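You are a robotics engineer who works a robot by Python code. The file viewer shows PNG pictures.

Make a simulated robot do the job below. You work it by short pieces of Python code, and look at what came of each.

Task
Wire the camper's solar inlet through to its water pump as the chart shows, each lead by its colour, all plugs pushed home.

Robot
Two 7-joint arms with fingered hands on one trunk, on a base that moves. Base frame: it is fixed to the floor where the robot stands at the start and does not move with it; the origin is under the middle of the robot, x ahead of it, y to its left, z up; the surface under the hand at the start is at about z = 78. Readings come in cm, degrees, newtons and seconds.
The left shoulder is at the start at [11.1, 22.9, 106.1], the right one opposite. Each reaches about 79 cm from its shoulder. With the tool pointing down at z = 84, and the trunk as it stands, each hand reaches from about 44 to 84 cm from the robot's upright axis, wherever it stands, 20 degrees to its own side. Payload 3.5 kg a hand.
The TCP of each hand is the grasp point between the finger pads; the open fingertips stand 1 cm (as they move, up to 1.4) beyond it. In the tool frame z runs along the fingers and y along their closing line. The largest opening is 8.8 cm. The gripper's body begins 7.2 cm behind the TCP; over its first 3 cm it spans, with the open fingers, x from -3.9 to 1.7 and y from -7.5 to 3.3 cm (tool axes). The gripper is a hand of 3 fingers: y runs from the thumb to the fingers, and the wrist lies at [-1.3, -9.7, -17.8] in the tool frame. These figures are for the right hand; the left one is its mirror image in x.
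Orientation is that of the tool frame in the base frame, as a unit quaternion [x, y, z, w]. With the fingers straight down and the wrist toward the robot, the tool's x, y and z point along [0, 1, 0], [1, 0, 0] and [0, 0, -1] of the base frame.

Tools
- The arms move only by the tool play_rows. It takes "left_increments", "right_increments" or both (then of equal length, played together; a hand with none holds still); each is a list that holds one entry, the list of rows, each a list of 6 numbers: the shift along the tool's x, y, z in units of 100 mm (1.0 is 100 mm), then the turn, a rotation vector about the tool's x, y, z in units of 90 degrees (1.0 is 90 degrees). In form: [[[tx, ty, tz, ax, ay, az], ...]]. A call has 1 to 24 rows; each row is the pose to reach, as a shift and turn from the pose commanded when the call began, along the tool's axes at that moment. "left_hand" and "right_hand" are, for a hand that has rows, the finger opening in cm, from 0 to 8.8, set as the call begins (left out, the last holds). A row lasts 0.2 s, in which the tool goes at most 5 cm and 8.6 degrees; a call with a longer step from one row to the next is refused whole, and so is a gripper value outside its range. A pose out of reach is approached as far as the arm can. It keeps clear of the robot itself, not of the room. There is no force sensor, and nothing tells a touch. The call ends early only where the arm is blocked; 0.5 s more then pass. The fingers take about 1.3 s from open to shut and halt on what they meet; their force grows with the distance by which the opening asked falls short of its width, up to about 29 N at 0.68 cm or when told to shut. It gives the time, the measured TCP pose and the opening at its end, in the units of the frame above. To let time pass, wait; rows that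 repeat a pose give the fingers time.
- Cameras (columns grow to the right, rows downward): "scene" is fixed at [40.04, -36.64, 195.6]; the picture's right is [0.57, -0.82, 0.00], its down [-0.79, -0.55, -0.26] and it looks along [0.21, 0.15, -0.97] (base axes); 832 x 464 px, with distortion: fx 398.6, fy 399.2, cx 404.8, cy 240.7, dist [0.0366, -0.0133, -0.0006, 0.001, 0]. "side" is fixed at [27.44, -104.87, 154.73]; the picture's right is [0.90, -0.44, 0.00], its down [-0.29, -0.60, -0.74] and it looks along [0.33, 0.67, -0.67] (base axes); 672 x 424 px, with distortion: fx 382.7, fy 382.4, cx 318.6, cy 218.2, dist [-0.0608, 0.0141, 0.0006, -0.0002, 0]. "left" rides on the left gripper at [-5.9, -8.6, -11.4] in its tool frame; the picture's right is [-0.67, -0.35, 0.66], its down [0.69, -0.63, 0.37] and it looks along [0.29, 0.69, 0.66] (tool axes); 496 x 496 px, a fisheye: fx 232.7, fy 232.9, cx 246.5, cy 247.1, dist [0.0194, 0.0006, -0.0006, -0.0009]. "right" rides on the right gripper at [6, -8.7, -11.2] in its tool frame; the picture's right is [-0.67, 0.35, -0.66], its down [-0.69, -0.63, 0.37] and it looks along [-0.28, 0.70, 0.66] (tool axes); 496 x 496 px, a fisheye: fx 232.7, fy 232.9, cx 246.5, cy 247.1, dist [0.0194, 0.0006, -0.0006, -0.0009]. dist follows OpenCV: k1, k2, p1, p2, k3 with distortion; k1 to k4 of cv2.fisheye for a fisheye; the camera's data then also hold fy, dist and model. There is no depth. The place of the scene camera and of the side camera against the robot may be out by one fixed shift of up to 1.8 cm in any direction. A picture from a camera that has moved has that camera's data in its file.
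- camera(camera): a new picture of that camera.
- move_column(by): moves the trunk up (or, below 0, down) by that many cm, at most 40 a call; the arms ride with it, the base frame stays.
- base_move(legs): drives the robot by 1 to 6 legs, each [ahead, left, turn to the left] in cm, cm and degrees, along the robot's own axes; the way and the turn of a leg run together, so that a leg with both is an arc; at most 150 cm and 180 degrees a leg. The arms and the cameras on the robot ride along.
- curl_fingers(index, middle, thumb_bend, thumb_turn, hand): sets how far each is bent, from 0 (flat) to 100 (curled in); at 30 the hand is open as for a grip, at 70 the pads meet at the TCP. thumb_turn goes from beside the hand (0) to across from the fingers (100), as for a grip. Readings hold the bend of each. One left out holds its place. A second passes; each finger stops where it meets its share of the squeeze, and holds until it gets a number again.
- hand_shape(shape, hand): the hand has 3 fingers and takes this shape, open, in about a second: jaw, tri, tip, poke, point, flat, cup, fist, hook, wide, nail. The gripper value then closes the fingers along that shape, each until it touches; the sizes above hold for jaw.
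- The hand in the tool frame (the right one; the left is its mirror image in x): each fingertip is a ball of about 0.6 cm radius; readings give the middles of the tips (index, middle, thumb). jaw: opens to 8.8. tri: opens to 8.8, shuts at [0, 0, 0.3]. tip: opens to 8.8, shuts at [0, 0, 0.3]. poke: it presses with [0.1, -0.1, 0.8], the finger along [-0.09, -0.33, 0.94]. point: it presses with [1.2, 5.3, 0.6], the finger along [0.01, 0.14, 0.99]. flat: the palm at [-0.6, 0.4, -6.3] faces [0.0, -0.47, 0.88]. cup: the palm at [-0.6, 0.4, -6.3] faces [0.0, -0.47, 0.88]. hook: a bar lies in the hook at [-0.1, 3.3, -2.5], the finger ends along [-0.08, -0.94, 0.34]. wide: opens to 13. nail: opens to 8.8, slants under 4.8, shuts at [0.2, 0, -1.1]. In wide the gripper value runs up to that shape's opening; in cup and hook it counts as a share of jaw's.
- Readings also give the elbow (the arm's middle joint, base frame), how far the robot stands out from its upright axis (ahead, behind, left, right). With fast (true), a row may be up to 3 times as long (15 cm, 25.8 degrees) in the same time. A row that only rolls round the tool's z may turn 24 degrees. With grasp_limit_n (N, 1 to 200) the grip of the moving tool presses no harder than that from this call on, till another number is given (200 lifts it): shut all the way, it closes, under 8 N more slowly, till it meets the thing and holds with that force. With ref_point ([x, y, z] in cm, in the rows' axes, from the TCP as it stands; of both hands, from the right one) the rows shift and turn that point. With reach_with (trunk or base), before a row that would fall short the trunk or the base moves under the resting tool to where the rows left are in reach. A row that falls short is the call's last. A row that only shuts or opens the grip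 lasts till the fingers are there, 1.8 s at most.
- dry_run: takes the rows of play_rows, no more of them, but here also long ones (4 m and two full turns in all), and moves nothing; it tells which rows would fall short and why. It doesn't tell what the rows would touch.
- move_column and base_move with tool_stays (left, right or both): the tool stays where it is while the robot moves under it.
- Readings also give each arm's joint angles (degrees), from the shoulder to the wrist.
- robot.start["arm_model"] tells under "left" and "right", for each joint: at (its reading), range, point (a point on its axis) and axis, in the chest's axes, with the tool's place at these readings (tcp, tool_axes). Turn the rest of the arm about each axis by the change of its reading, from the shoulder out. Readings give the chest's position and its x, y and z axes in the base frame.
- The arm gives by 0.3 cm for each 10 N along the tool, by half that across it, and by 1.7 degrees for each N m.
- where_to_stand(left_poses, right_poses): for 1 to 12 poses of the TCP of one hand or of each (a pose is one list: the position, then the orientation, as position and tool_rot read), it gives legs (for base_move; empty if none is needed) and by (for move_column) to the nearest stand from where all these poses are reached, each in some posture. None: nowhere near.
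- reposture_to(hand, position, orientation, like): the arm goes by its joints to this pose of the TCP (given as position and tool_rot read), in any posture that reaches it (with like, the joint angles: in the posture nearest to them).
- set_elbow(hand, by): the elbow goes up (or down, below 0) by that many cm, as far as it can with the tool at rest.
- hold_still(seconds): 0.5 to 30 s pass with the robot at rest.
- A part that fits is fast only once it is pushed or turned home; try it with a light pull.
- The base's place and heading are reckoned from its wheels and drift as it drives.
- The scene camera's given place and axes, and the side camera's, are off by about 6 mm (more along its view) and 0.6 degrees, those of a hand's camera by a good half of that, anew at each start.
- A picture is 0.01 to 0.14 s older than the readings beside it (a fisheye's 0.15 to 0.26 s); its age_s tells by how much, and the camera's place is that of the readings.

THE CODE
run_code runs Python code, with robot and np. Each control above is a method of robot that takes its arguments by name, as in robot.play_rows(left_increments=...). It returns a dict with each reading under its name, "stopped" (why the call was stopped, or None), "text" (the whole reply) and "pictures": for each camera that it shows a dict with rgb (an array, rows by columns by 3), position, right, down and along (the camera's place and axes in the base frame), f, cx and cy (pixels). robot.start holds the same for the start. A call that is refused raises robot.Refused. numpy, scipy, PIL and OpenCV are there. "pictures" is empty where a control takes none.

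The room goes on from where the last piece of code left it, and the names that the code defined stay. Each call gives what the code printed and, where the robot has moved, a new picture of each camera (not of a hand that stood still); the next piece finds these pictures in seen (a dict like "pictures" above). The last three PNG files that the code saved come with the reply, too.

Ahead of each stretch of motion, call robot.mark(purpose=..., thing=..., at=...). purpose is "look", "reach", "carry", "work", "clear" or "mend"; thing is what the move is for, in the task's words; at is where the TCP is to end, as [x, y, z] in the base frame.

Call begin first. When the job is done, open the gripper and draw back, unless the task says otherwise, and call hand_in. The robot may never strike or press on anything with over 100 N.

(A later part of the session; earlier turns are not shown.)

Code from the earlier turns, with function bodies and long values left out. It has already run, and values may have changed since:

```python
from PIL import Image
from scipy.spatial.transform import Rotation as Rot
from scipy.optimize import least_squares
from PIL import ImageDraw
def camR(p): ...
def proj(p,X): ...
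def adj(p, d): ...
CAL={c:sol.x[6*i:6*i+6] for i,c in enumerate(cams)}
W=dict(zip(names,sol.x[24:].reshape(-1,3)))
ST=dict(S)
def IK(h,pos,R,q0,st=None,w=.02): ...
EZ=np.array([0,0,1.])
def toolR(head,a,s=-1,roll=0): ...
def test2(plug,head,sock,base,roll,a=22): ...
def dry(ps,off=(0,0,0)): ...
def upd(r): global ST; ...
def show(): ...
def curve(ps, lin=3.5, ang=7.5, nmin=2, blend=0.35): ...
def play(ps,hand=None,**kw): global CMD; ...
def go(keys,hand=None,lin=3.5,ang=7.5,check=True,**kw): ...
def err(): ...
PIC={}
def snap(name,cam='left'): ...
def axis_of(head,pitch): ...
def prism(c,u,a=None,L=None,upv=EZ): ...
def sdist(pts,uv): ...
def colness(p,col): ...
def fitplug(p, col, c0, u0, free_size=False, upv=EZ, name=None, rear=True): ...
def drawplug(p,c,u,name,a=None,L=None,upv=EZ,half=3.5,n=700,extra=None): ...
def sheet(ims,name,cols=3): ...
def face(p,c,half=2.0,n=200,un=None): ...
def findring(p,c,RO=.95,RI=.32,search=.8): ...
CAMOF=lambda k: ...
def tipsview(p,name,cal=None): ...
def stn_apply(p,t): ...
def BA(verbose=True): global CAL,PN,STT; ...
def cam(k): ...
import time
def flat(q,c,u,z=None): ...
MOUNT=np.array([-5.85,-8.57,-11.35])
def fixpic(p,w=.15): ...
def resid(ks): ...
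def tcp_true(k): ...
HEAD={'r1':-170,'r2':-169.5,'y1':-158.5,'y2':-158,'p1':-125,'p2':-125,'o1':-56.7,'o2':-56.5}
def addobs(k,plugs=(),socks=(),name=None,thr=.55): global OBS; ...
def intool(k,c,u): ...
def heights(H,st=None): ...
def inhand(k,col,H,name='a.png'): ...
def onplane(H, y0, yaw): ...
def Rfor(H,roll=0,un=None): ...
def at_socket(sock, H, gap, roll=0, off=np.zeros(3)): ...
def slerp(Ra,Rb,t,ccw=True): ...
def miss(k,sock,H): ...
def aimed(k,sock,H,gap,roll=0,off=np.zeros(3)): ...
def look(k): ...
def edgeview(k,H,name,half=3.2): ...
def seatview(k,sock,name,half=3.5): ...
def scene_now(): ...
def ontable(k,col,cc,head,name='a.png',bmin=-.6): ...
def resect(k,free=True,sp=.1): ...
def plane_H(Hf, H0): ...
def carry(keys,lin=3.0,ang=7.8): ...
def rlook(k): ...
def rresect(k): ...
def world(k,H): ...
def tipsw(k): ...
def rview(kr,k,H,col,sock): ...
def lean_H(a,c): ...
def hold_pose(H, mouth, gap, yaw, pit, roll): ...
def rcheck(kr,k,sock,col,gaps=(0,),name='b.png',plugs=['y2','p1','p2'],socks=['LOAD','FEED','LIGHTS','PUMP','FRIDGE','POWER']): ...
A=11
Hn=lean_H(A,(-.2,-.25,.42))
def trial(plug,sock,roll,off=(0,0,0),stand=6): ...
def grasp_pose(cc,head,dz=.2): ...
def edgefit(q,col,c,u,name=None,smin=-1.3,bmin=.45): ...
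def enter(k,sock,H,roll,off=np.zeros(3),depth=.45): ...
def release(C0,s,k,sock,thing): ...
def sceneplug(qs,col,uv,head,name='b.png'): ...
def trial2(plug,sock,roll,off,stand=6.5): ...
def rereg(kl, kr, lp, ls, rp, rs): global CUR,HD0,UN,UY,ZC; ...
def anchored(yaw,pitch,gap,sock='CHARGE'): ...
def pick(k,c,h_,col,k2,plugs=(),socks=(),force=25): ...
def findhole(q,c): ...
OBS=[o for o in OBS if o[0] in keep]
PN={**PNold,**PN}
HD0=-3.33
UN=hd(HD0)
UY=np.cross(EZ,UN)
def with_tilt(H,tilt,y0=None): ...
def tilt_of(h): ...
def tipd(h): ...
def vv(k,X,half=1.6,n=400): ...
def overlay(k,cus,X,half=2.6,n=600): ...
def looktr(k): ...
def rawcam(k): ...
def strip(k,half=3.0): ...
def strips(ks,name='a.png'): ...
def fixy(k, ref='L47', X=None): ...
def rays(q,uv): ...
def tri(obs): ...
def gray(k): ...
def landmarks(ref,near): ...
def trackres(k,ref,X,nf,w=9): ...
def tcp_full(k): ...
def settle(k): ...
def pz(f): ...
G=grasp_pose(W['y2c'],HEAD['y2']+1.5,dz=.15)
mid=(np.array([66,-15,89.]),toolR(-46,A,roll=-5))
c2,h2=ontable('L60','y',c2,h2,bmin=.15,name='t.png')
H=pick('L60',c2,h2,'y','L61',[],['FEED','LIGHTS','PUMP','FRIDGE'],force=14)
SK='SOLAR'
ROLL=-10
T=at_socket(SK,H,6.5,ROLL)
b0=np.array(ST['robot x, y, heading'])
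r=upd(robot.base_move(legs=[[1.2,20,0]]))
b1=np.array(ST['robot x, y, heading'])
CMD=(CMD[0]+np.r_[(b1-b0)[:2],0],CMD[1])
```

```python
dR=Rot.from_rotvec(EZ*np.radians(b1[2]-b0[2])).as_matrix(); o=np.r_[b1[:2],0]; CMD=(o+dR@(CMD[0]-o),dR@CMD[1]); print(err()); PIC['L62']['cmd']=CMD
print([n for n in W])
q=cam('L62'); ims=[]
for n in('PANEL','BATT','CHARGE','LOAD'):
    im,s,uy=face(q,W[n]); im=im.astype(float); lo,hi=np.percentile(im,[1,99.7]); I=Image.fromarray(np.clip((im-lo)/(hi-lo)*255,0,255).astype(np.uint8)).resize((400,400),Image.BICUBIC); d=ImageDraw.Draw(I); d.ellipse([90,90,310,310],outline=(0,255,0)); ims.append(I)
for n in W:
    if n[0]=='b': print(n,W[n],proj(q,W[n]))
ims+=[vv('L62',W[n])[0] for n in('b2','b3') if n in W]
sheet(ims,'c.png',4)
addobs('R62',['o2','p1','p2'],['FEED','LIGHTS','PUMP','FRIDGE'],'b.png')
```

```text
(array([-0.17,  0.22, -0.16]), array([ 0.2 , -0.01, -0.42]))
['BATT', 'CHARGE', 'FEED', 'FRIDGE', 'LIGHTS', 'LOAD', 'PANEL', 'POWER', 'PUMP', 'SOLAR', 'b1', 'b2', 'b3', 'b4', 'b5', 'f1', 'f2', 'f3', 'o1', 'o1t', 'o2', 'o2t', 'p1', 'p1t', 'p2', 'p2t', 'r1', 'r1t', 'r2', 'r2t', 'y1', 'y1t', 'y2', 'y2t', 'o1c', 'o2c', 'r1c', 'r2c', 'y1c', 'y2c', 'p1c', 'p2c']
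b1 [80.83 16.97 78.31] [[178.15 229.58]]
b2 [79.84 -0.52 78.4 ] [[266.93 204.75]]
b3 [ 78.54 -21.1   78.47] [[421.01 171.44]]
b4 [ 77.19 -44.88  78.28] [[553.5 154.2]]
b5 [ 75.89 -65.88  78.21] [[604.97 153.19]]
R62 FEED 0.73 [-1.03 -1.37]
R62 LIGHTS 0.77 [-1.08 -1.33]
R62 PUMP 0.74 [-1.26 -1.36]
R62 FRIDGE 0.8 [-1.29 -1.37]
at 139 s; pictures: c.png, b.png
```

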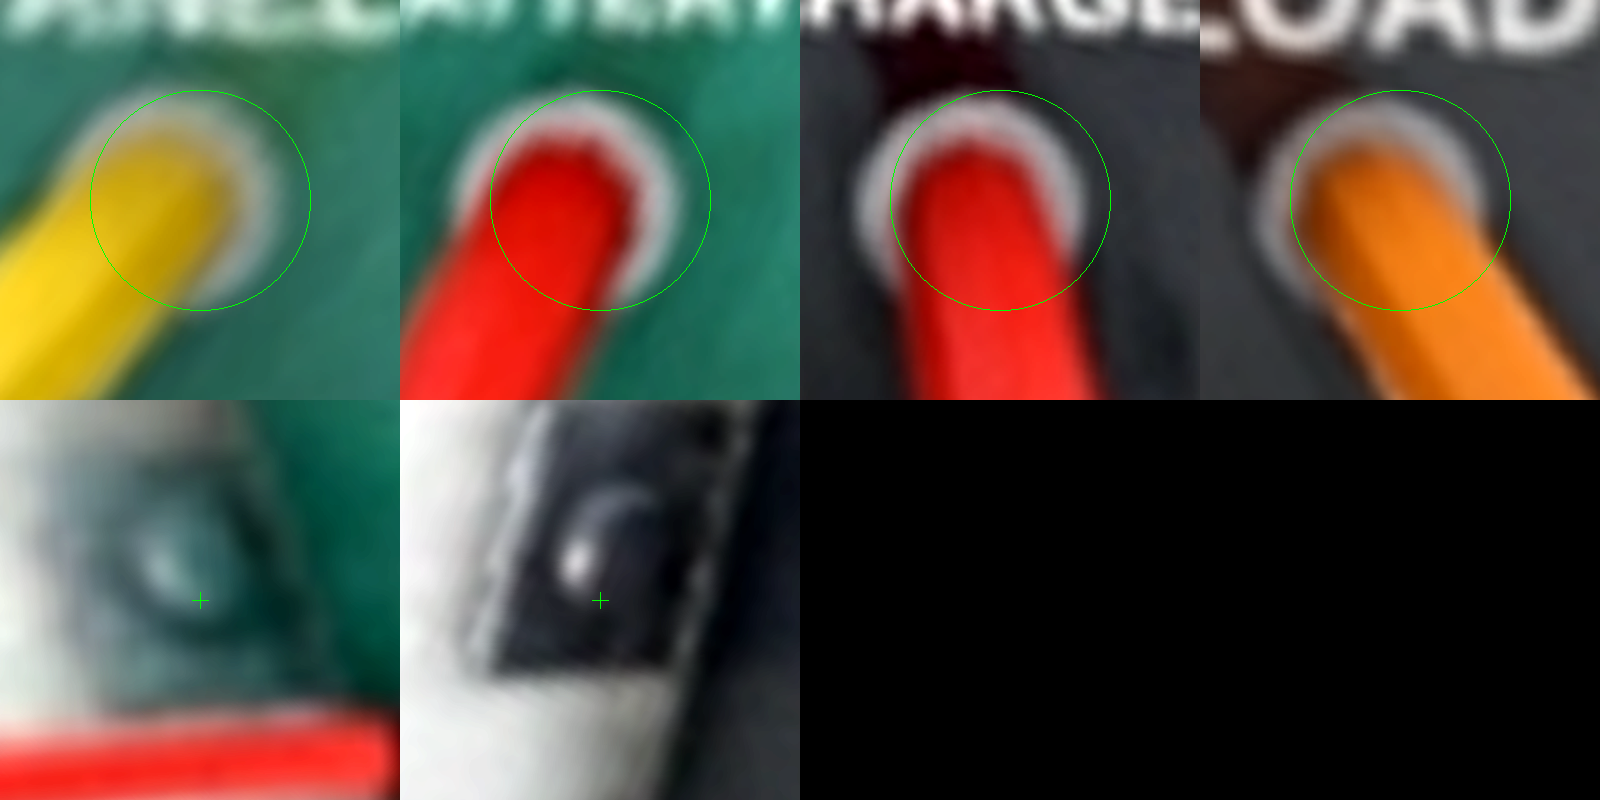

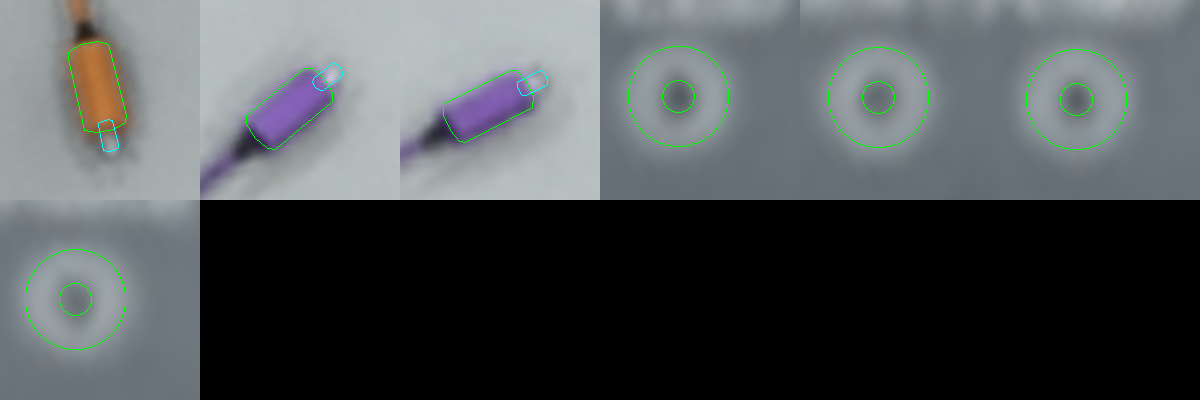

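```python
def manual(k,d):
    global OBS
    OBS=[o for o in OBS if not(o[0]==k and o[1] in d)]
    for n,(a,b) in d.items(): OBS.append((k,n,proj(cam(k),W[n]-a*UY-b*EZ)[0],.4))
manual('L62',{'PANEL':(-.32,-.03),'BATT':(-.34,.05),'CHARGE':(-.30,.08),'LOAD':(-.30,.10)})
_sheet=sheet
def sheet(ims,name,n=3):
    if len(ims): return _sheet(ims,name,n)
rereg('L62','R62',[],[],['o2','p1','p2'],['FEED','LIGHTS','PUMP','FRIDGE'])
CMD=(np.r_[(tcp_true('L62')-[.05,0,0])[:2],CMD[0][2]],CMD[1]); PIC['L62']['cmd']=CMD; print(W['SOLAR'],HD0,CMD[0])
H2=inhand('L62','y',H,'a.png'); print(H2)
T=at_socket(SK,H,6.5,ROLL); T=(T[0]+EZ*.1,T[1])
go([(np.array([65,8,88.]),toolR(-30,A,roll=-7)),T],lin=3.2,ang=7); show(); print(err())
time.sleep(.3); look('L63'); resect('L63'); uv,I=findhole(cam('L63'),W['SOLAR']); I.resize((600,600)).save('b.png')
H2=inhand('L63','y',H,'t.png'); print(H2); edgeview('L63',H2,'c.png',half=2.2)
```

```text
drift [-0.03  0.38 -0.1 ] rms 0.37 [-0.02 -0.03  0.   -0.    0.01 -0.04] [ 0.06  0.06 -0.13 -0.06 -0.   -0.01]
[82.09 17.12 83.03] -3.434372265142176 [63.75 -4.7  88.  ]
half width 0.751
(array([-0.22, -0.19,  0.41]), array([-0.97, -0.07,  0.22]))
t 141.8 pos [72.98, 18.0, 83.45] open 0.72 q [112.9, 58.0, -105.3, 83.3, 111.8, -97.4, 170.5] elbow [45.74, 27.99, 112.12] tips [[-0.64, 0.78, 0.4], [0.95, 1.06, 0.29], [-0.05, -1.32, 0.33]]
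(array([ 0.19,  0.04, -0.02]), array([ 0.28,  0.12, -0.53]))
half width 0.75
(array([-0.23, -0.21,  0.43]), array([-0.98, -0.05,  0.21]))
at 142 s; pictures: scene, left, side, b.png, t.png, c.png
```

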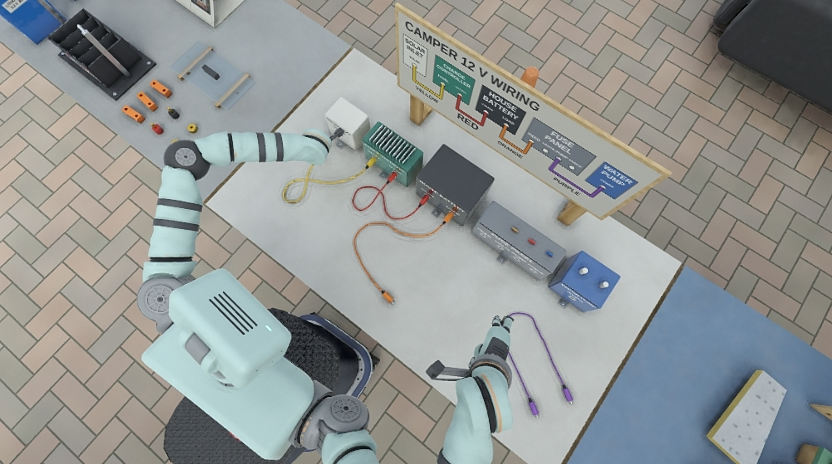

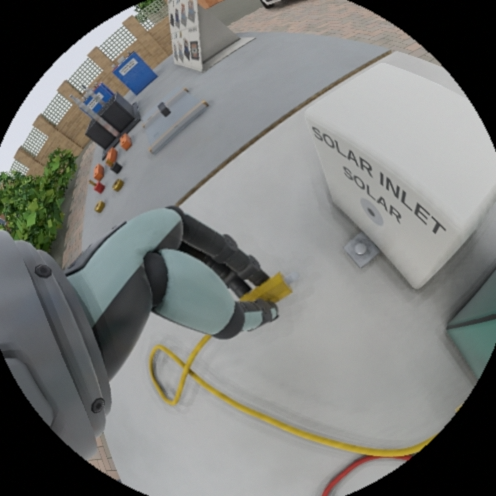

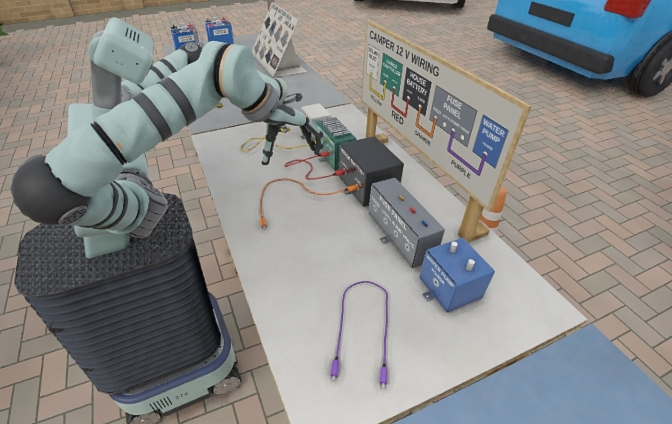

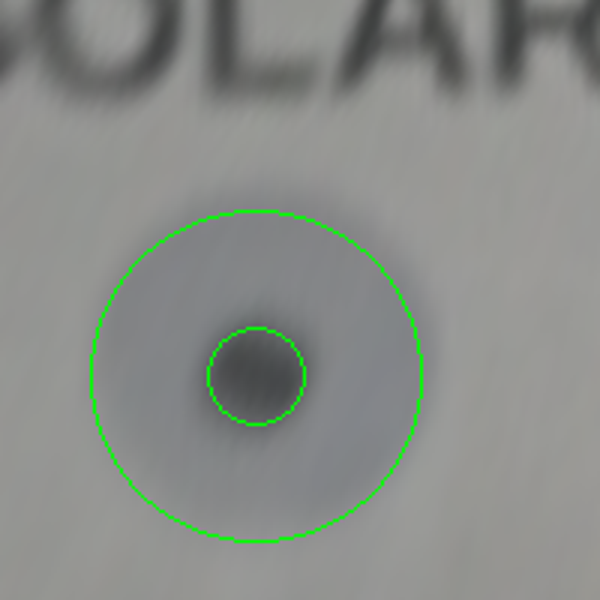

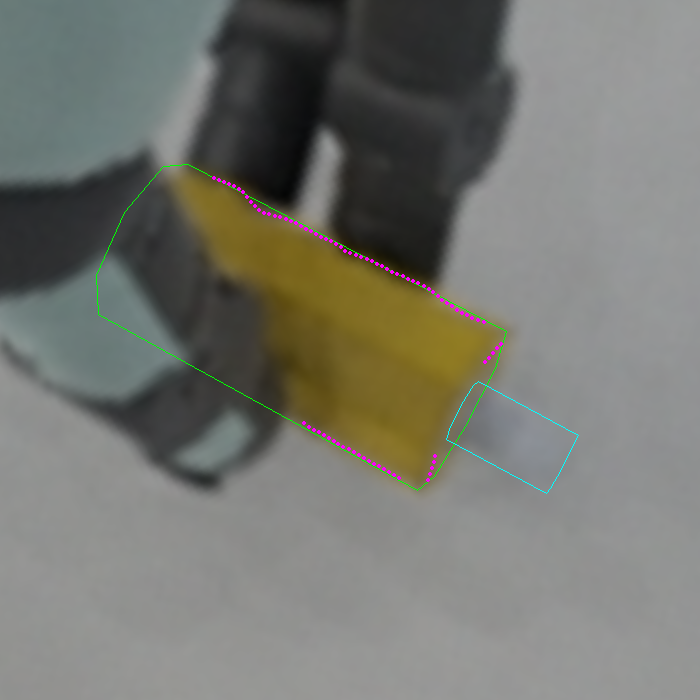

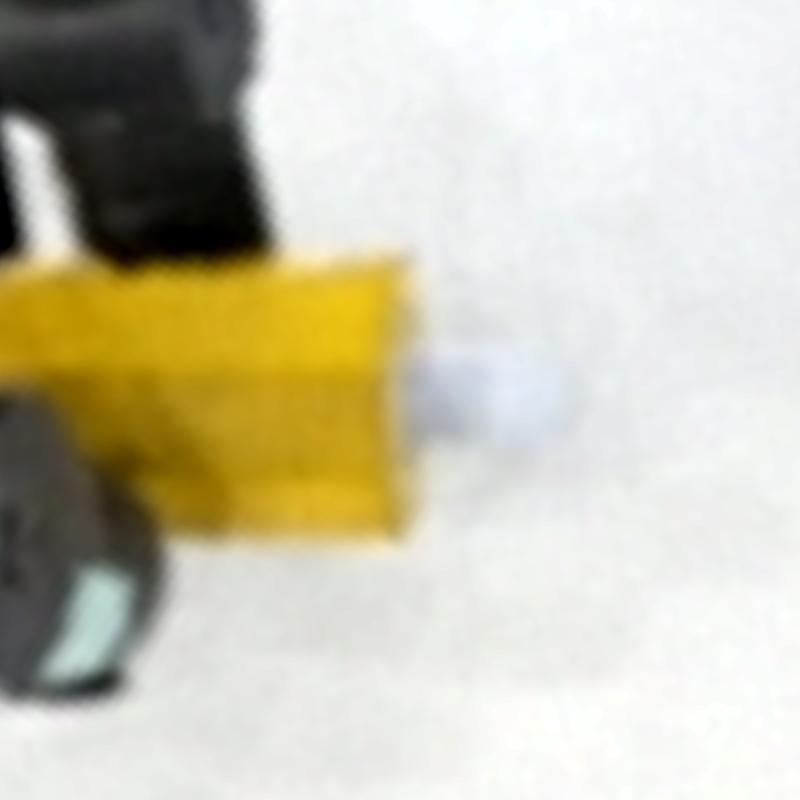

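```python
OBS=[o for o in OBS if o[0]!='L63']+[('L63','SOLAR',uv,.3)]
def resect2(k,bias,sp=(.12,.12,.05)):
    p=PIC[k]; ob=[o for o in OBS if o[0]==k]; Rc=camR(p); mu=p['cmd'][0]+np.array(bias)-(p['position']-p['Rt']@MOUNT)
    X=np.array([W[o[1]] for o in ob]).reshape(-1,3); uv=np.array([o[2] for o in ob]).reshape(-1,2); sg=np.array([o[3] for o in ob])[:,None]
    f=lambda d:np.r_[((proj(adj(p,CAL['left']+d),X)-uv)/sg).ravel(),(d[:3]@Rc-mu)/sp,d[3:]/.06]
    s=least_squares(f,np.r_[Rc@mu,0,0,0],loss='soft_l1',f_scale=1.5); PN[k]=s.x
    print(k,'rms px',np.sqrt(np.mean((proj(cam(k),X)-uv)**2)).round(2),'true-cmd',tcp_true(k)-p['cmd'][0])
resect2('L63',(.15,0,-.08)); H2=inhand('L63','y',H2,'t.png'); print('tilt',tilt_of(H2))
H=with_tilt(H2,7.5,-.27); print(H,tipd(H)); miss('L63',SK,H)
I=vv('L63',W['b1'])[0]; I.save('b.png')
robot.mark(purpose='carry',thing='yellow plug into the solar inlet SOLAR socket',at=[float(v) for v in aimed('L63',SK,H,-.4,ROLL)[0]])
C0=enter('L63',SK,H,ROLL,depth=.4); print(C0[0],ST['left_bend'])
time.sleep(.3); look('L64'); p=PIC['L64']; PN['L64']=np.r_[camR(p)@(tcp_true('L63')-(PIC['L63']['position']-PIC['L63']['Rt']@MOUNT)),0,0,0]
miss('L64',SK,H); strips(['L64'])
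```

```text
L63 rms px 0.03 true-cmd [ 0.26 -0.07 -0.08]
half width 0.75
tilt 6.917568672429438
(array([-0.28, -0.27,  0.34]), array([-0.98, -0.06,  0.2 ])) 14.682303218203087
to hole: along 6.18 left 0.24 up -0.10; axis yaw -3.3 pitch -0.6
t 143.7 pos [79.5, 17.72, 83.09] open 0.78 q [109.0, 45.6, -102.1, 57.0, 114.0, -97.6, 160.4] elbow [48.86, 22.64, 108.71] tips [[-0.79, 0.84, 0.34], [0.95, 1.06, 0.29], [-0.12, -1.32, 0.26]]
(array([ 0.16,  0.08, -0.24]), array([-0.07,  0.03, -0.28]))
[78.94 17.66 83.33] [66.0, 67.0, 64.0, 100.0]
to hole: along -0.38 left -0.03 up 0.19; axis yaw 0.2 pitch 0.2
at 144 s; pictures: scene, left, side, t.png, b.png, a.png
```

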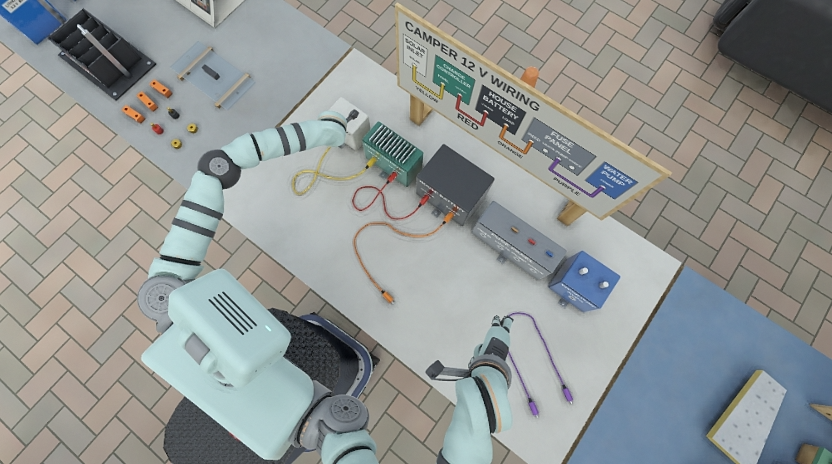

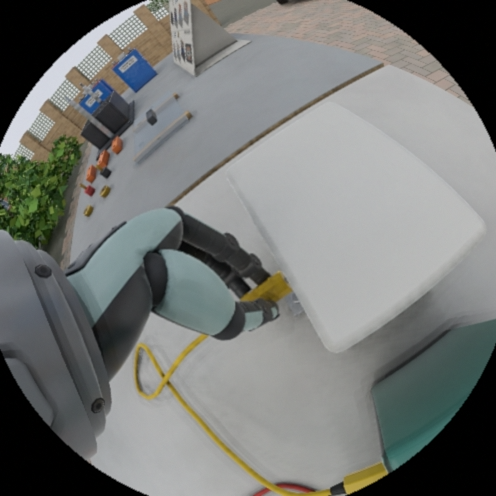

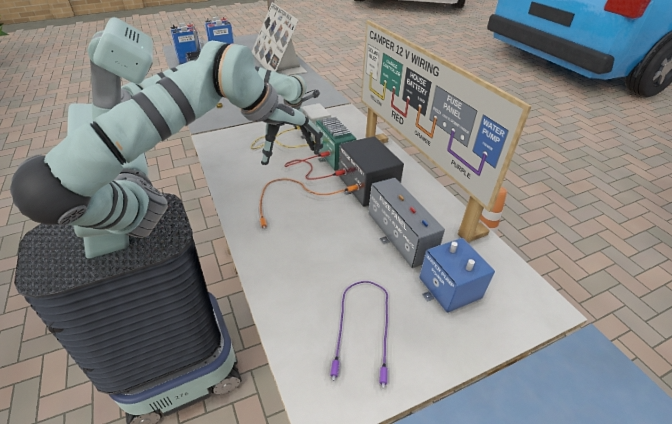

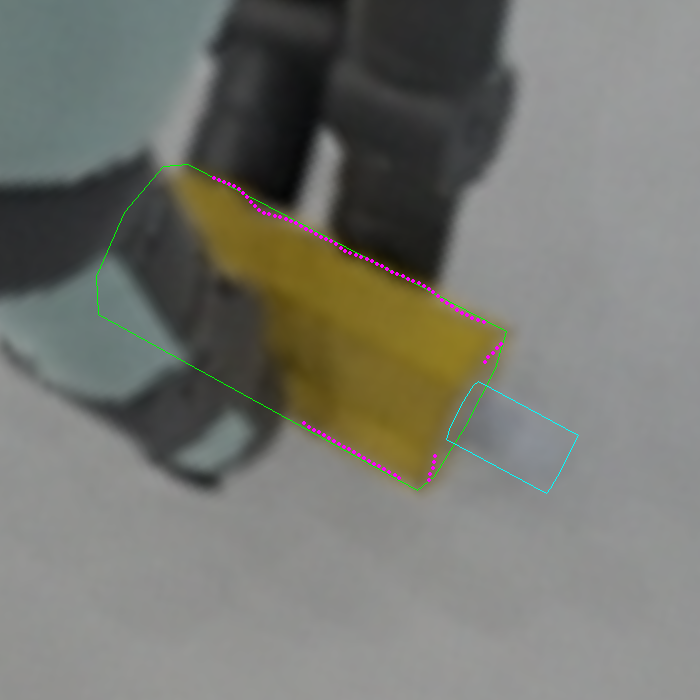

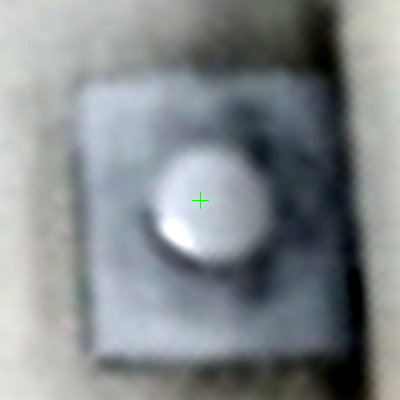

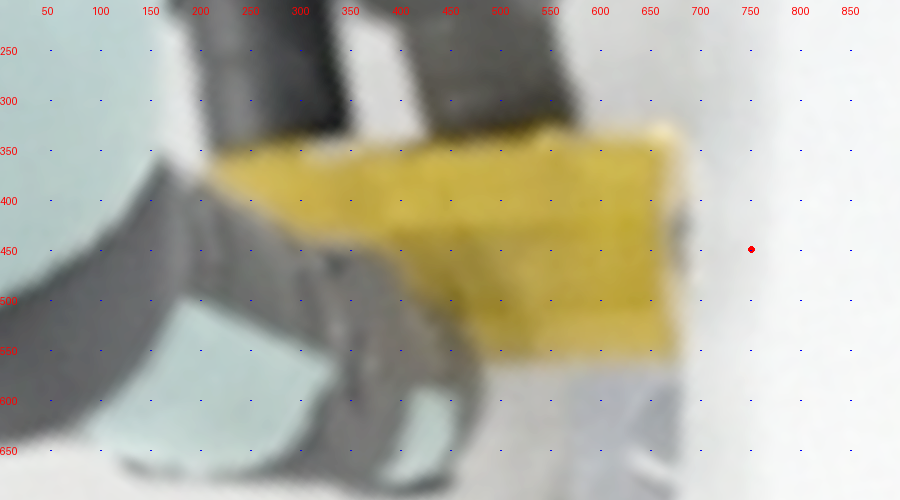

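```python
R=C0[1]
robot.mark(purpose='work',thing='yellow plug, push home in SOLAR',at=[float(v) for v in C0[0]+UN*1.0])
play([(C0[0]+UN*s-UY*a+EZ*.04,R) for s,a in((.55,0),(.75,.04),(.95,.1),(1.15,.17),(1.35,.24),(1.35,.24))],hand=0,grasp_limit_n=17); show(); print(err(),ST['left_bend'])
time.sleep(.3); look('L65'); PN['L65']=PN['L64'].copy(); miss('L65',SK,H); strips(['L64','L65'])
```

```text
t 145.0 pos [80.27, 17.45, 83.25] open 0.77 q [108.4, 43.0, -101.4, 51.8, 114.3, -97.9, 158.0] elbow [49.18, 21.51, 108.04] tips [[-0.54, 0.88, 0.42], [0.89, 0.89, 0.23], [-0.02, -1.23, 0.19]]
(array([-0.01,  0.11, -0.12]), array([-0.07, -0.09, -0.27])) [66.0, 67.0, 65.0, 100.0]
to hole: along -1.14 left 0.16 up 0.04; axis yaw 0.3 pitch 0.2
at 145 s; pictures: scene, left, side, a.png
```

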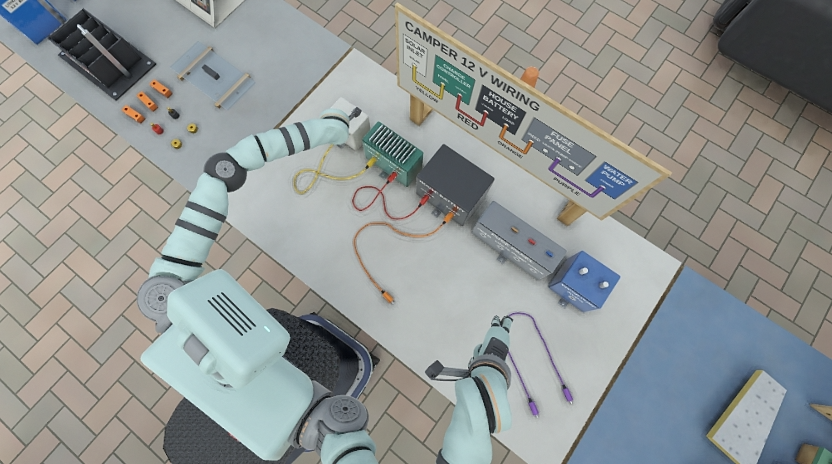

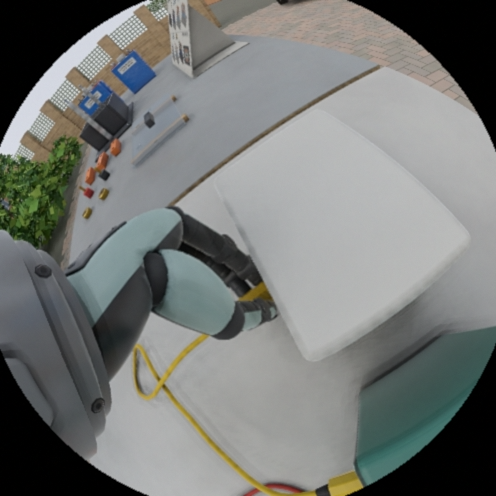

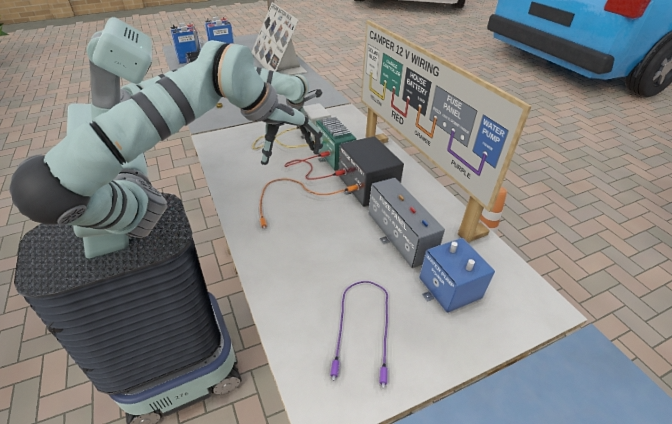

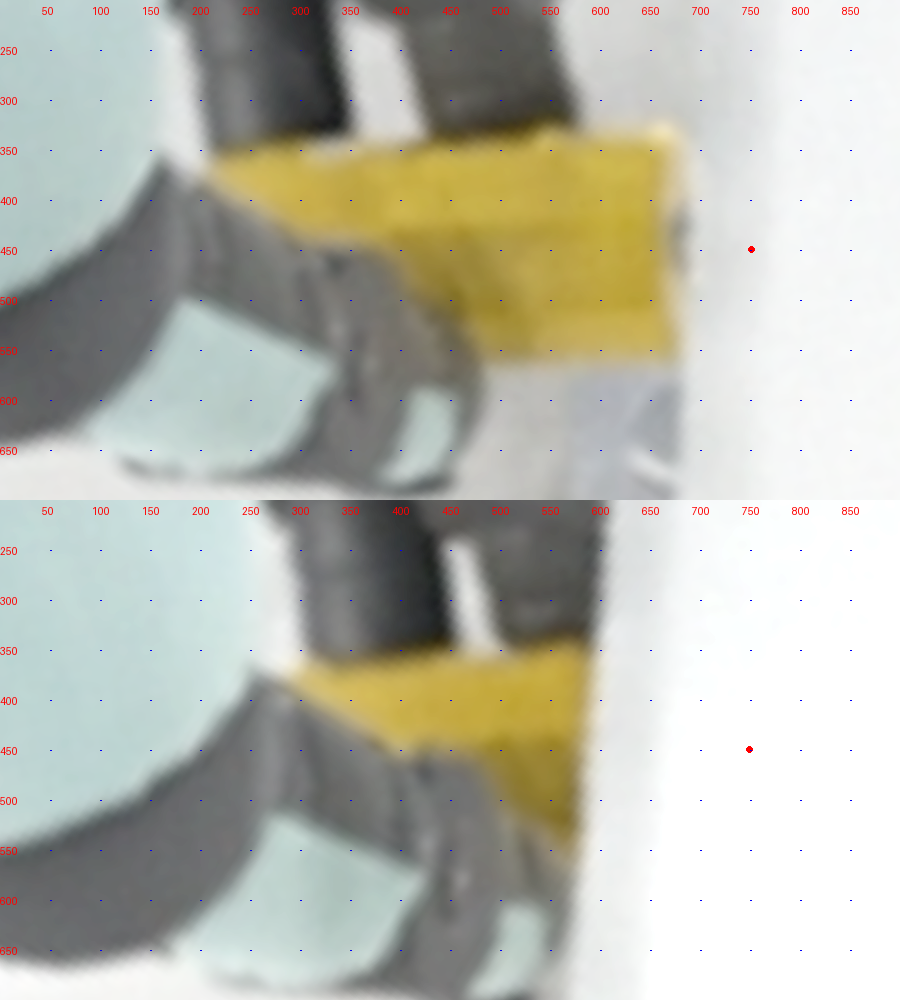

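```python
play([(C0[0]+UN*s-UY*a+EZ*.04,R) for s,a in((1.5,.22),(1.68,.22),(1.68,.22))]); show(); print(err(),ST['left_bend'])
time.sleep(.3); look('L66'); PN['L66']=PN['L64'].copy(); miss('L66',SK,H)
robot.mark(purpose='work',thing='yellow plug in SOLAR, light pull',at=[float(v) for v in C0[0]+UN*.75])
play([(C0[0]+UN*s-UY*a+EZ*.04,R) for s,a in((1.3,.12),(1.0,.02),(.72,0),(.72,0))]); show(); print(err(),ST['left_bend'])
time.sleep(.3); look('L67'); PN['L67']=PN['L64'].copy(); miss('L67',SK,H); strips(['L66','L67'])
sheet([vv(k,W['PANEL']-UN*4.2)[0] for k in('L64','L65','L66','L67')],'b.png',4)
```

```text
t 145.7 pos [80.43, 17.49, 83.26] open 0.77 q [108.2, 42.5, -101.2, 50.7, 114.3, -97.9, 157.3] elbow [49.64, 21.43, 108.03] tips [[-0.54, 0.88, 0.42], [0.84, 1.12, 0.16], [0.07, -1.2, 0.17]]
(array([-0.18,  0.15, -0.11]), array([-0.07, -0.09, -0.27])) [66.0, 67.0, 65.0, 100.0]
to hole: along -1.30 left 0.11 up 0.02; axis yaw 0.4 pitch 0.2
t 146.6 pos [80.06, 17.47, 83.31] open 0.78 q [108.8, 44.6, -101.5, 54.9, 113.8, -97.7, 159.3] elbow [49.02, 22.25, 108.38] tips [[-0.58, 0.91, 0.35], [0.83, 1.04, 0.12], [-0.16, -1.2, 0.17]]
(array([ 0.4 , -0.15, -0.06]), array([-0.04, -0.22, -0.49])) [66.0, 67.0, 65.0, 100.0]
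to hole: along -0.95 left 0.14 up -0.04; axis yaw 0.2 pitch 0.4
at 147 s; pictures: scene, side, a.png, b.png
```

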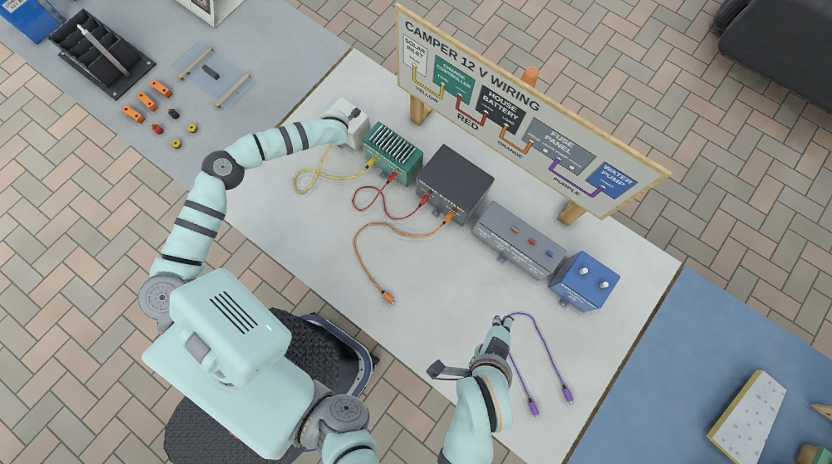

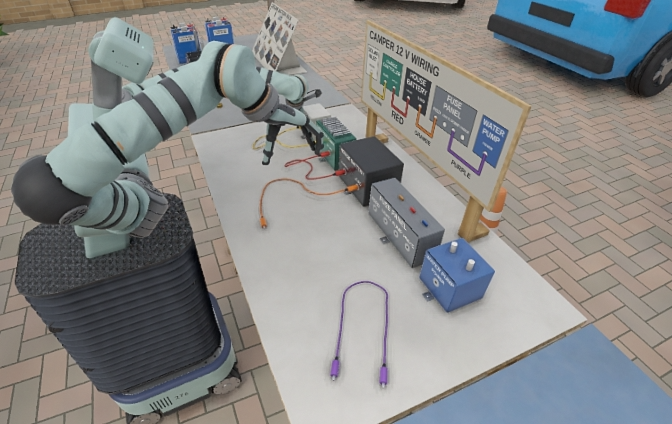

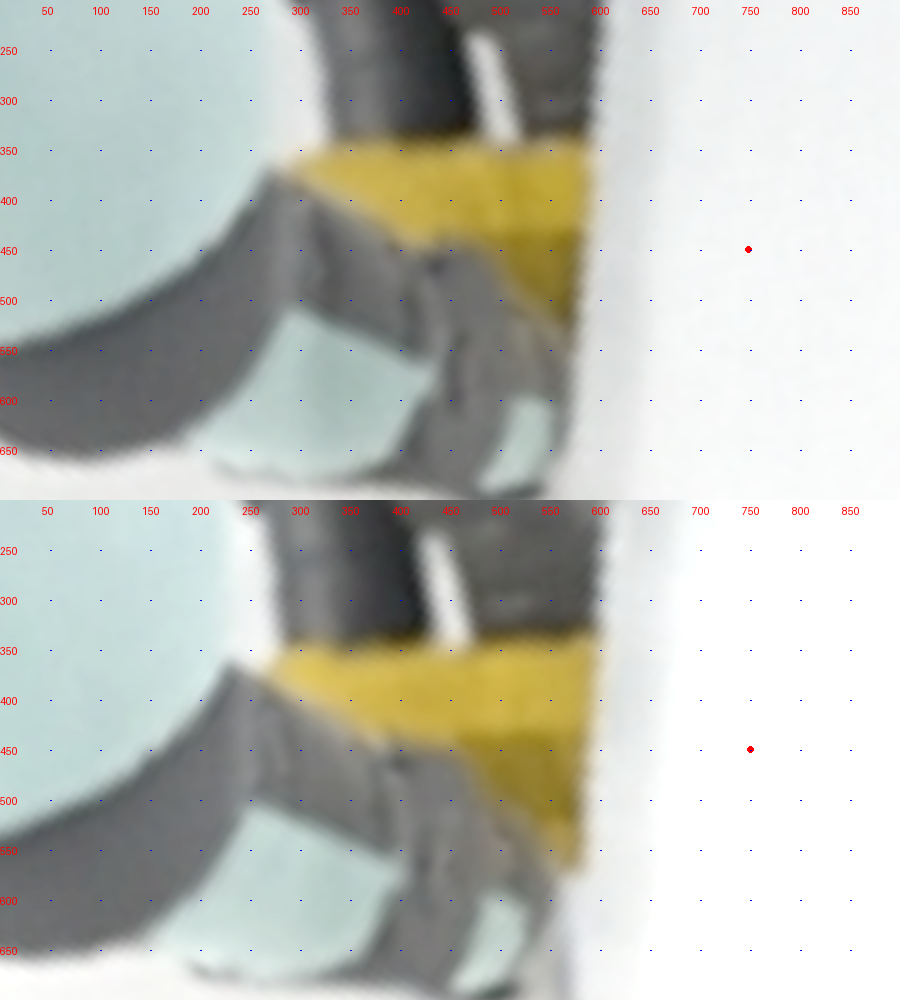

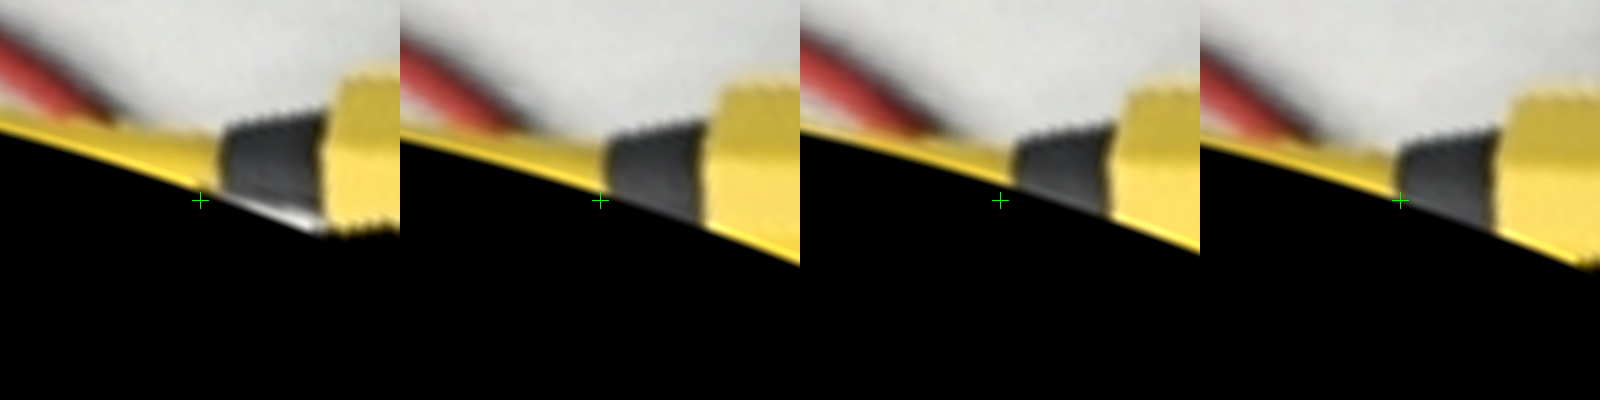

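```python
Pn=C0[0]+UN*1.0+EZ*.04; up=-R[:,2]; end=Pn+up*4.5-UN*7
robot.mark(purpose='clear',thing='yellow plug in SOLAR',at=[float(v) for v in end])
play([(Pn,R)]*2,hand=3.0)
go([(Pn+up*2-UN*1.0,R),(end,R)],lin=2.5); show(); print(err())
time.sleep(.3); look('L68'); OBS=[o for o in OBS if o[0]!='L68']; resect('L68')
sheet([seatview('L68','SOLAR',None),seatview('L68','PANEL',None)],'a.png',2)
bx,by,_=ST['robot x, y, heading']
def iks(off):
    out=[]
    for n in('o2','p1','p2'):
        G=grasp_pose(W[n+'c'],HEAD[n]); qg,eg=IK('left',G[0]-off,G[1],np.array([100,45,-85,115,85,-75,120.]),w=.005); print('  ',n,qg.round(0),round(eg,1))
    for s in('FEED','PUMP','POWER'):
        for roll in(-10,-20,-30):
            o=[]
            for g in(6.5,-1.6):
                T2=at_socket(s,Hn,g,roll); qq,e=IK('left',T2[0]-off,T2[1],np.array([105,55,-95,65,115,-90,155.]),w=.005); o.append((qq[[3,6]].round(0),round(e,1)))
            print('  ',s,roll,o)
for b in((6,-58),(5.5,-66),(5,-72)):
    print(b); iks(np.array([b[0]-bx,b[1]-by,0]))
```

```text
t 149.6 pos [72.2, 18.79, 87.55] open 2.98 q [119.9, 60.7, -109.3, 85.6, 117.6, -99.5, 173.0] elbow [44.88, 28.21, 115.18] tips [[-0.45, 2.16, 0.29], [0.9, 2.1, 0.38], [0.04, -2.19, 0.26]]
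(array([ 0.13, -0.01, -0.17]), array([-0.04, -0.22, -0.49]))
(6, -58)
   o2 [ 63. 113. -78. 130.  67. -18.  54.] 0.0
   p1 [ 89.  24. -77. 112.  63. -83. 105.] 0.0
   p2 [ 96.  15. -77.  85.  67. -67.  88.] 0.0
   FEED -10 [(array([ 83., 171.]), np.float64(0.0)), (array([ 50., 160.]), np.float64(0.0))]
   FEED -20 [(array([ 84., 170.]), np.float64(0.0)), (array([ 51., 155.]), np.float64(0.0))]
   FEED -30 [(array([ 84., 163.]), np.float64(0.0)), (array([ 51., 150.]), np.float64(0.0))]
   PUMP -10 [(array([ 75., 171.]), np.float64(0.0)), (array([ 36., 166.]), np.float64(0.0))]
   PUMP -20 [(array([ 79., 171.]), np.float64(0.0)), (array([ 43., 163.]), np.float64(0.0))]
   PUMP -30 [(array([ 82., 171.]), np.float64(0.0)), (array([ 47., 160.]), np.float64(0.0))]
   POWER -10 [(array([ 31., 171.]), np.float64(0.5)), (array([ 11., 165.]), np.float64(4.4))]
   POWER -20 [(array([ 46., 171.]), np.float64(0.0)), (array([ 11., 162.]), np.float64(3.1))]
   POWER -30 [(array([ 56., 171.]), np.float64(0.0)), (array([ 11., 158.]), np.float64(2.0))]
(5.5, -66)
   o2 [  83.  116. -101.  116.  127.  -17.  -13.] 0.0
   p1 [ 83.  38. -74. 124.  62. -81. 100.] 0.0
   p2 [ 91.  29. -75. 100.  67. -68.  86.] 0.0
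   FEED -10 [(array([ 84., 168.]), np.float64(0.0)), (array([ 50., 151.]), np.float64(0.0))]
   FEED -20 [(array([ 83., 160.]), np.float64(0.0)), (array([ 48., 145.]), np.float64(0.0))]
   FEED -30 [(array([ 81., 152.]), np.float64(0.0)), (array([ 45., 139.]), np.float64(0.0))]
   PUMP -10 [(array([ 82., 171.]), np.float64(0.0)), (array([ 48., 163.]), np.float64(0.0))]
   PUMP -20 [(array([ 84., 171.]), np.float64(0.0)), (array([ 50., 158.]), np.float64(0.0))]
   PUMP -30 [(array([ 84., 166.]), np.float64(0.0)), (array([ 51., 153.]), np.float64(0.0))]
   POWER -10 [(array([ 59., 171.]), np.float64(0.0)), (array([ 11., 161.]), np.float64(1.6))]
   POWER -20 [(array([ 66., 171.]), np.float64(0.0)), (array([ 12., 157.]), np.float64(0.6))]
   POWER -30 [(array([ 71., 171.]), np.float64(0.0)), (array([ 25., 160.]), np.float64(0.0))]
(5, -72)
   o2 [  94.  116. -114.  104.  154.  -26.  -39.] 0.0
   p1 [ 79.  50. -72. 131.  62. -76.  93.] 0.0
   p2 [ 87.  40. -74. 108.  67. -66.  82.] 0.0
   FEED -10 [(array([ 81., 159.]), np.float64(0.0)), (array([ 45., 141.]), np.float64(0.0))]
   FEED -20 [(array([ 78., 151.]), np.float64(0.0)), (array([ 40., 134.]), np.float64(0.0))]
   FEED -30 [(array([ 74., 143.]), np.float64(0.0)), (array([ 32., 126.]), np.float64(0.0))]
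   PUMP -10 [(array([ 84., 171.]), np.float64(0.0)), (array([ 50., 157.]), np.float64(0.0))]
   PUMP -20 [(array([ 84., 167.]), np.float64(0.0)), (array([ 50., 152.]), np.float64(0.0))]
   PUMP -30 [(array([ 83., 159.]), np.float64(0.0)), (array([ 49., 146.]), np.float64(0.0))]
   POWER -10 [(array([ 69., 171.]), np.float64(0.0)), (array([ 15., 159.]), np.float64(0.0))]
   POWER -20 [(array([ 74., 171.]), np.float64(0.0)), (array([ 33., 163.]), np.float64(0.0))]
   POWER -30 [(array([ 78., 171.]), np.float64(0.0)), (array([ 41., 161.]), np.float64(0.0))]
at 150 s; pictures: scene, left, side, a.png
```

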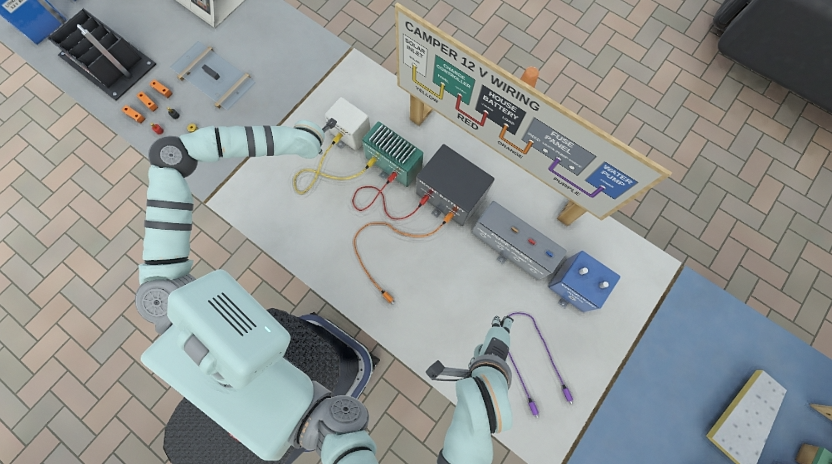

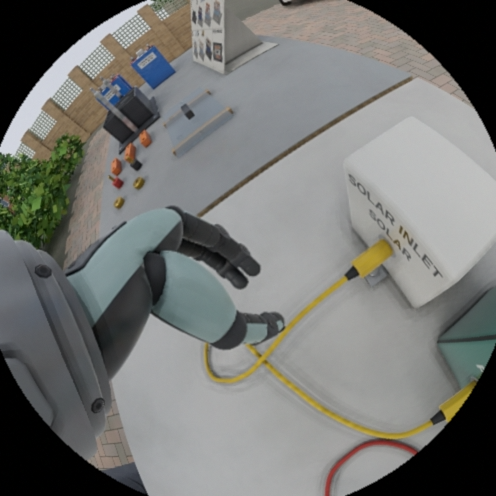

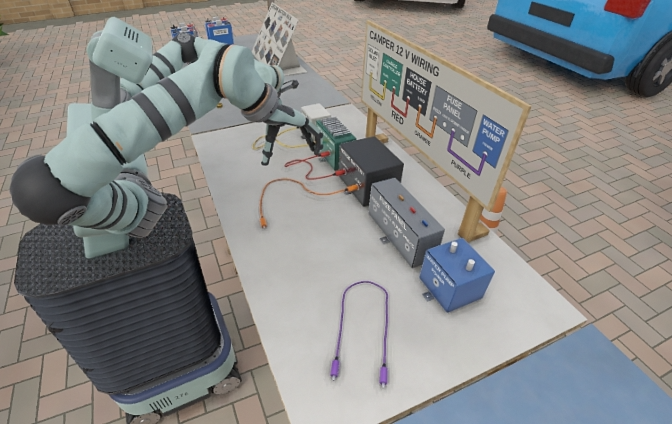

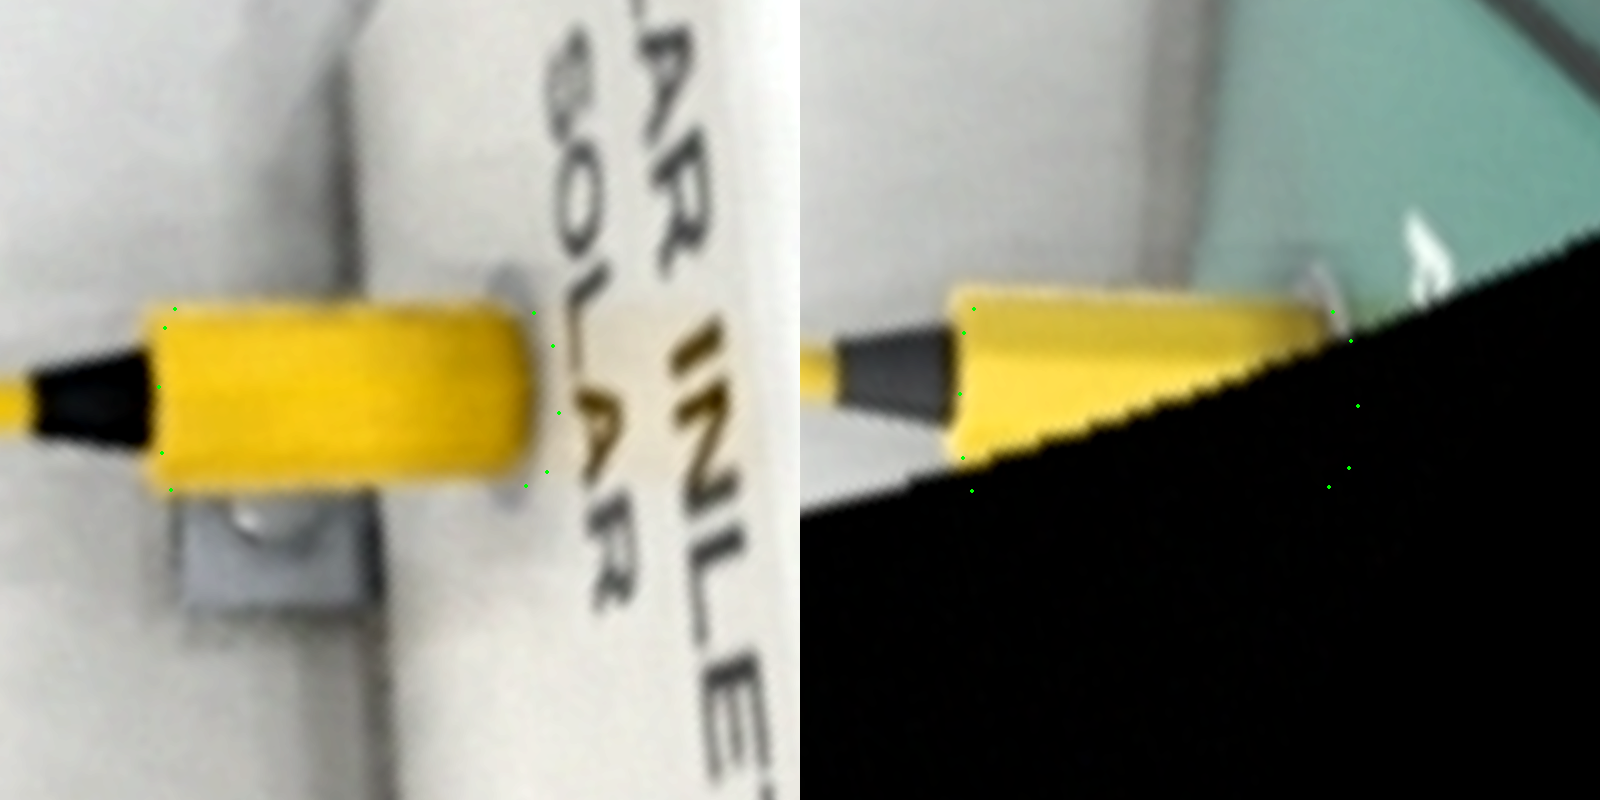

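```python
for b in((6.2,-52),(6,-58),(5.5,-66),(5,-73)):
    off=[b[0]-bx,b[1]-by,0]; print(b)
    try:
        trial2('o2','FEED',-20,off); trial2('p2','PUMP',-30,off)
    except Exception as e: print('ERR',e)
for b in((5,-73),(4.6,-81)):
    off=[b[0]-bx,b[1]-by,0]; print(b); trial2('p1','POWER',-30,off); trial2('p2','POWER',-30,off); trial2('p1','PUMP',-20,off); trial2('p2','PUMP',-20,off)
print(W['o2c'],HEAD['o2'],W['p1c'],HEAD['p1'],W['p2c'],HEAD['p2'])
```

```text
(6.2, -52)
o2 FEED -20 [ -2.4  -42.51   0.  ] 9 every row is in reach [ 28. 104. -35. 136.  59. -35.  75.] 0.0 [ 106.   35.  -88.   48.  114. -101.  160.] 0.0
p2 PUMP -30 [ -2.4  -42.51   0.  ] 12 every row is in reach [ 98.   3. -75.  70.  68. -66.  83.] 0.0 [ 106.   21.  -80.   37.  115. -100.  162.] 0.0
(6, -58)
o2 FEED -20 [ -2.6  -48.51   0.  ] 9 every row is in reach [ 51. 113. -65. 129.  67. -17.  55.] 0.0 [103.  42. -86.  51. 112. -99. 155.] 0.0
p2 PUMP -30 [ -2.6  -48.51   0.  ] 11 every row is in reach [ 92.  13. -72.  85.  66. -72.  85.] 0.0 [105.  32. -85.  47. 118. -96. 160.] 0.0
(5.5, -66)
o2 FEED -20 [ -3.1  -56.51   0.  ] 9 every row is in reach [ -5.  64.  25. 114. 100. -74.  22.] 0.0 [ 98.  48. -80.  48. 107. -98. 145.] 0.0
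p2 PUMP -30 [ -3.1  -56.51   0.  ] 11 every row is in reach [ 85.  27. -68. 100.  66. -75.  83.] 0.0 [102.  42. -83.  51. 116. -95. 153.] 0.0
(5, -73)
o2 FEED -20 [ -3.6  -63.51   0.  ] 9 every row is in reach [  89.  116. -110.  102.  160.  -27.  -43.] 0.0 [ 95.  50. -72.  39. 102. -97. 132.] 0.0
p2 PUMP -30 [ -3.6  -63.51   0.  ] 11 every row is in reach [ 80.  39. -65. 109.  68. -73.  78.] 0.0 [ 98.  47. -77.  49. 113. -96. 145.] 0.0
(5, -73)
p1 POWER -30 [ -3.6  -63.51   0.  ] 11 every row is in reach [ 68.  49. -61. 132.  65. -83.  87.] 0.0 [105.  27. -83.  43. 117. -98. 161.] 0.0
p2 POWER -30 [ -3.6  -63.51   0.  ] 11 every row is in reach [ 80.  39. -65. 109.  68. -73.  78.] 0.0 [105.  27. -83.  43. 117. -98. 161.] 0.0
p1 PUMP -20 [ -3.6  -63.51   0.  ] 11 every row is in reach [ 68.  49. -61. 132.  65. -83.  87.] 0.0 [101.  45. -84.  50. 110. -99. 151.] 0.0
p2 PUMP -20 [ -3.6  -63.51   0.  ] 11 every row is in reach [ 80.  39. -65. 109.  68. -73.  78.] 0.0 [101.  45. -84.  50. 110. -99. 151.] 0.0
(4.6, -81)
p1 POWER -30 [ -4.   -71.51   0.  ] 11 every row is in reach [ 58.  64. -51. 136.  69. -72.  73.] 0.0 [103.  39. -84.  50. 117. -96. 156.] 0.0
p2 POWER -30 [ -4.   -71.51   0.  ] 11 every row is in reach [ 74.  53. -62. 116.  71. -66.  69.] 0.0 [103.  39. -84.  50. 117. -96. 156.] 0.0
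p1 PUMP -20 [ -4.   -71.51   0.  ] 11 every row is in reach [ 58.  64. -51. 136.  69. -72.  73.] 0.0 [ 96.  50. -76.  45. 105. -98. 139.] 0.0
p2 PUMP -20 [ -4.   -71.51   0.  ] 11 every row is in reach [ 74.  53. -62. 116.  71. -66.  69.] 0.0 [ 96.  50. -76.  45. 105. -98. 139.] 0.0
[ 49.17 -23.12  78.83] -101.17085443199467 [ 46.75 -71.95  78.82] -125.09365288016468 [ 54.82 -77.76  78.87] -125.09365288016468
at 150 s; pictures: scene, side
```

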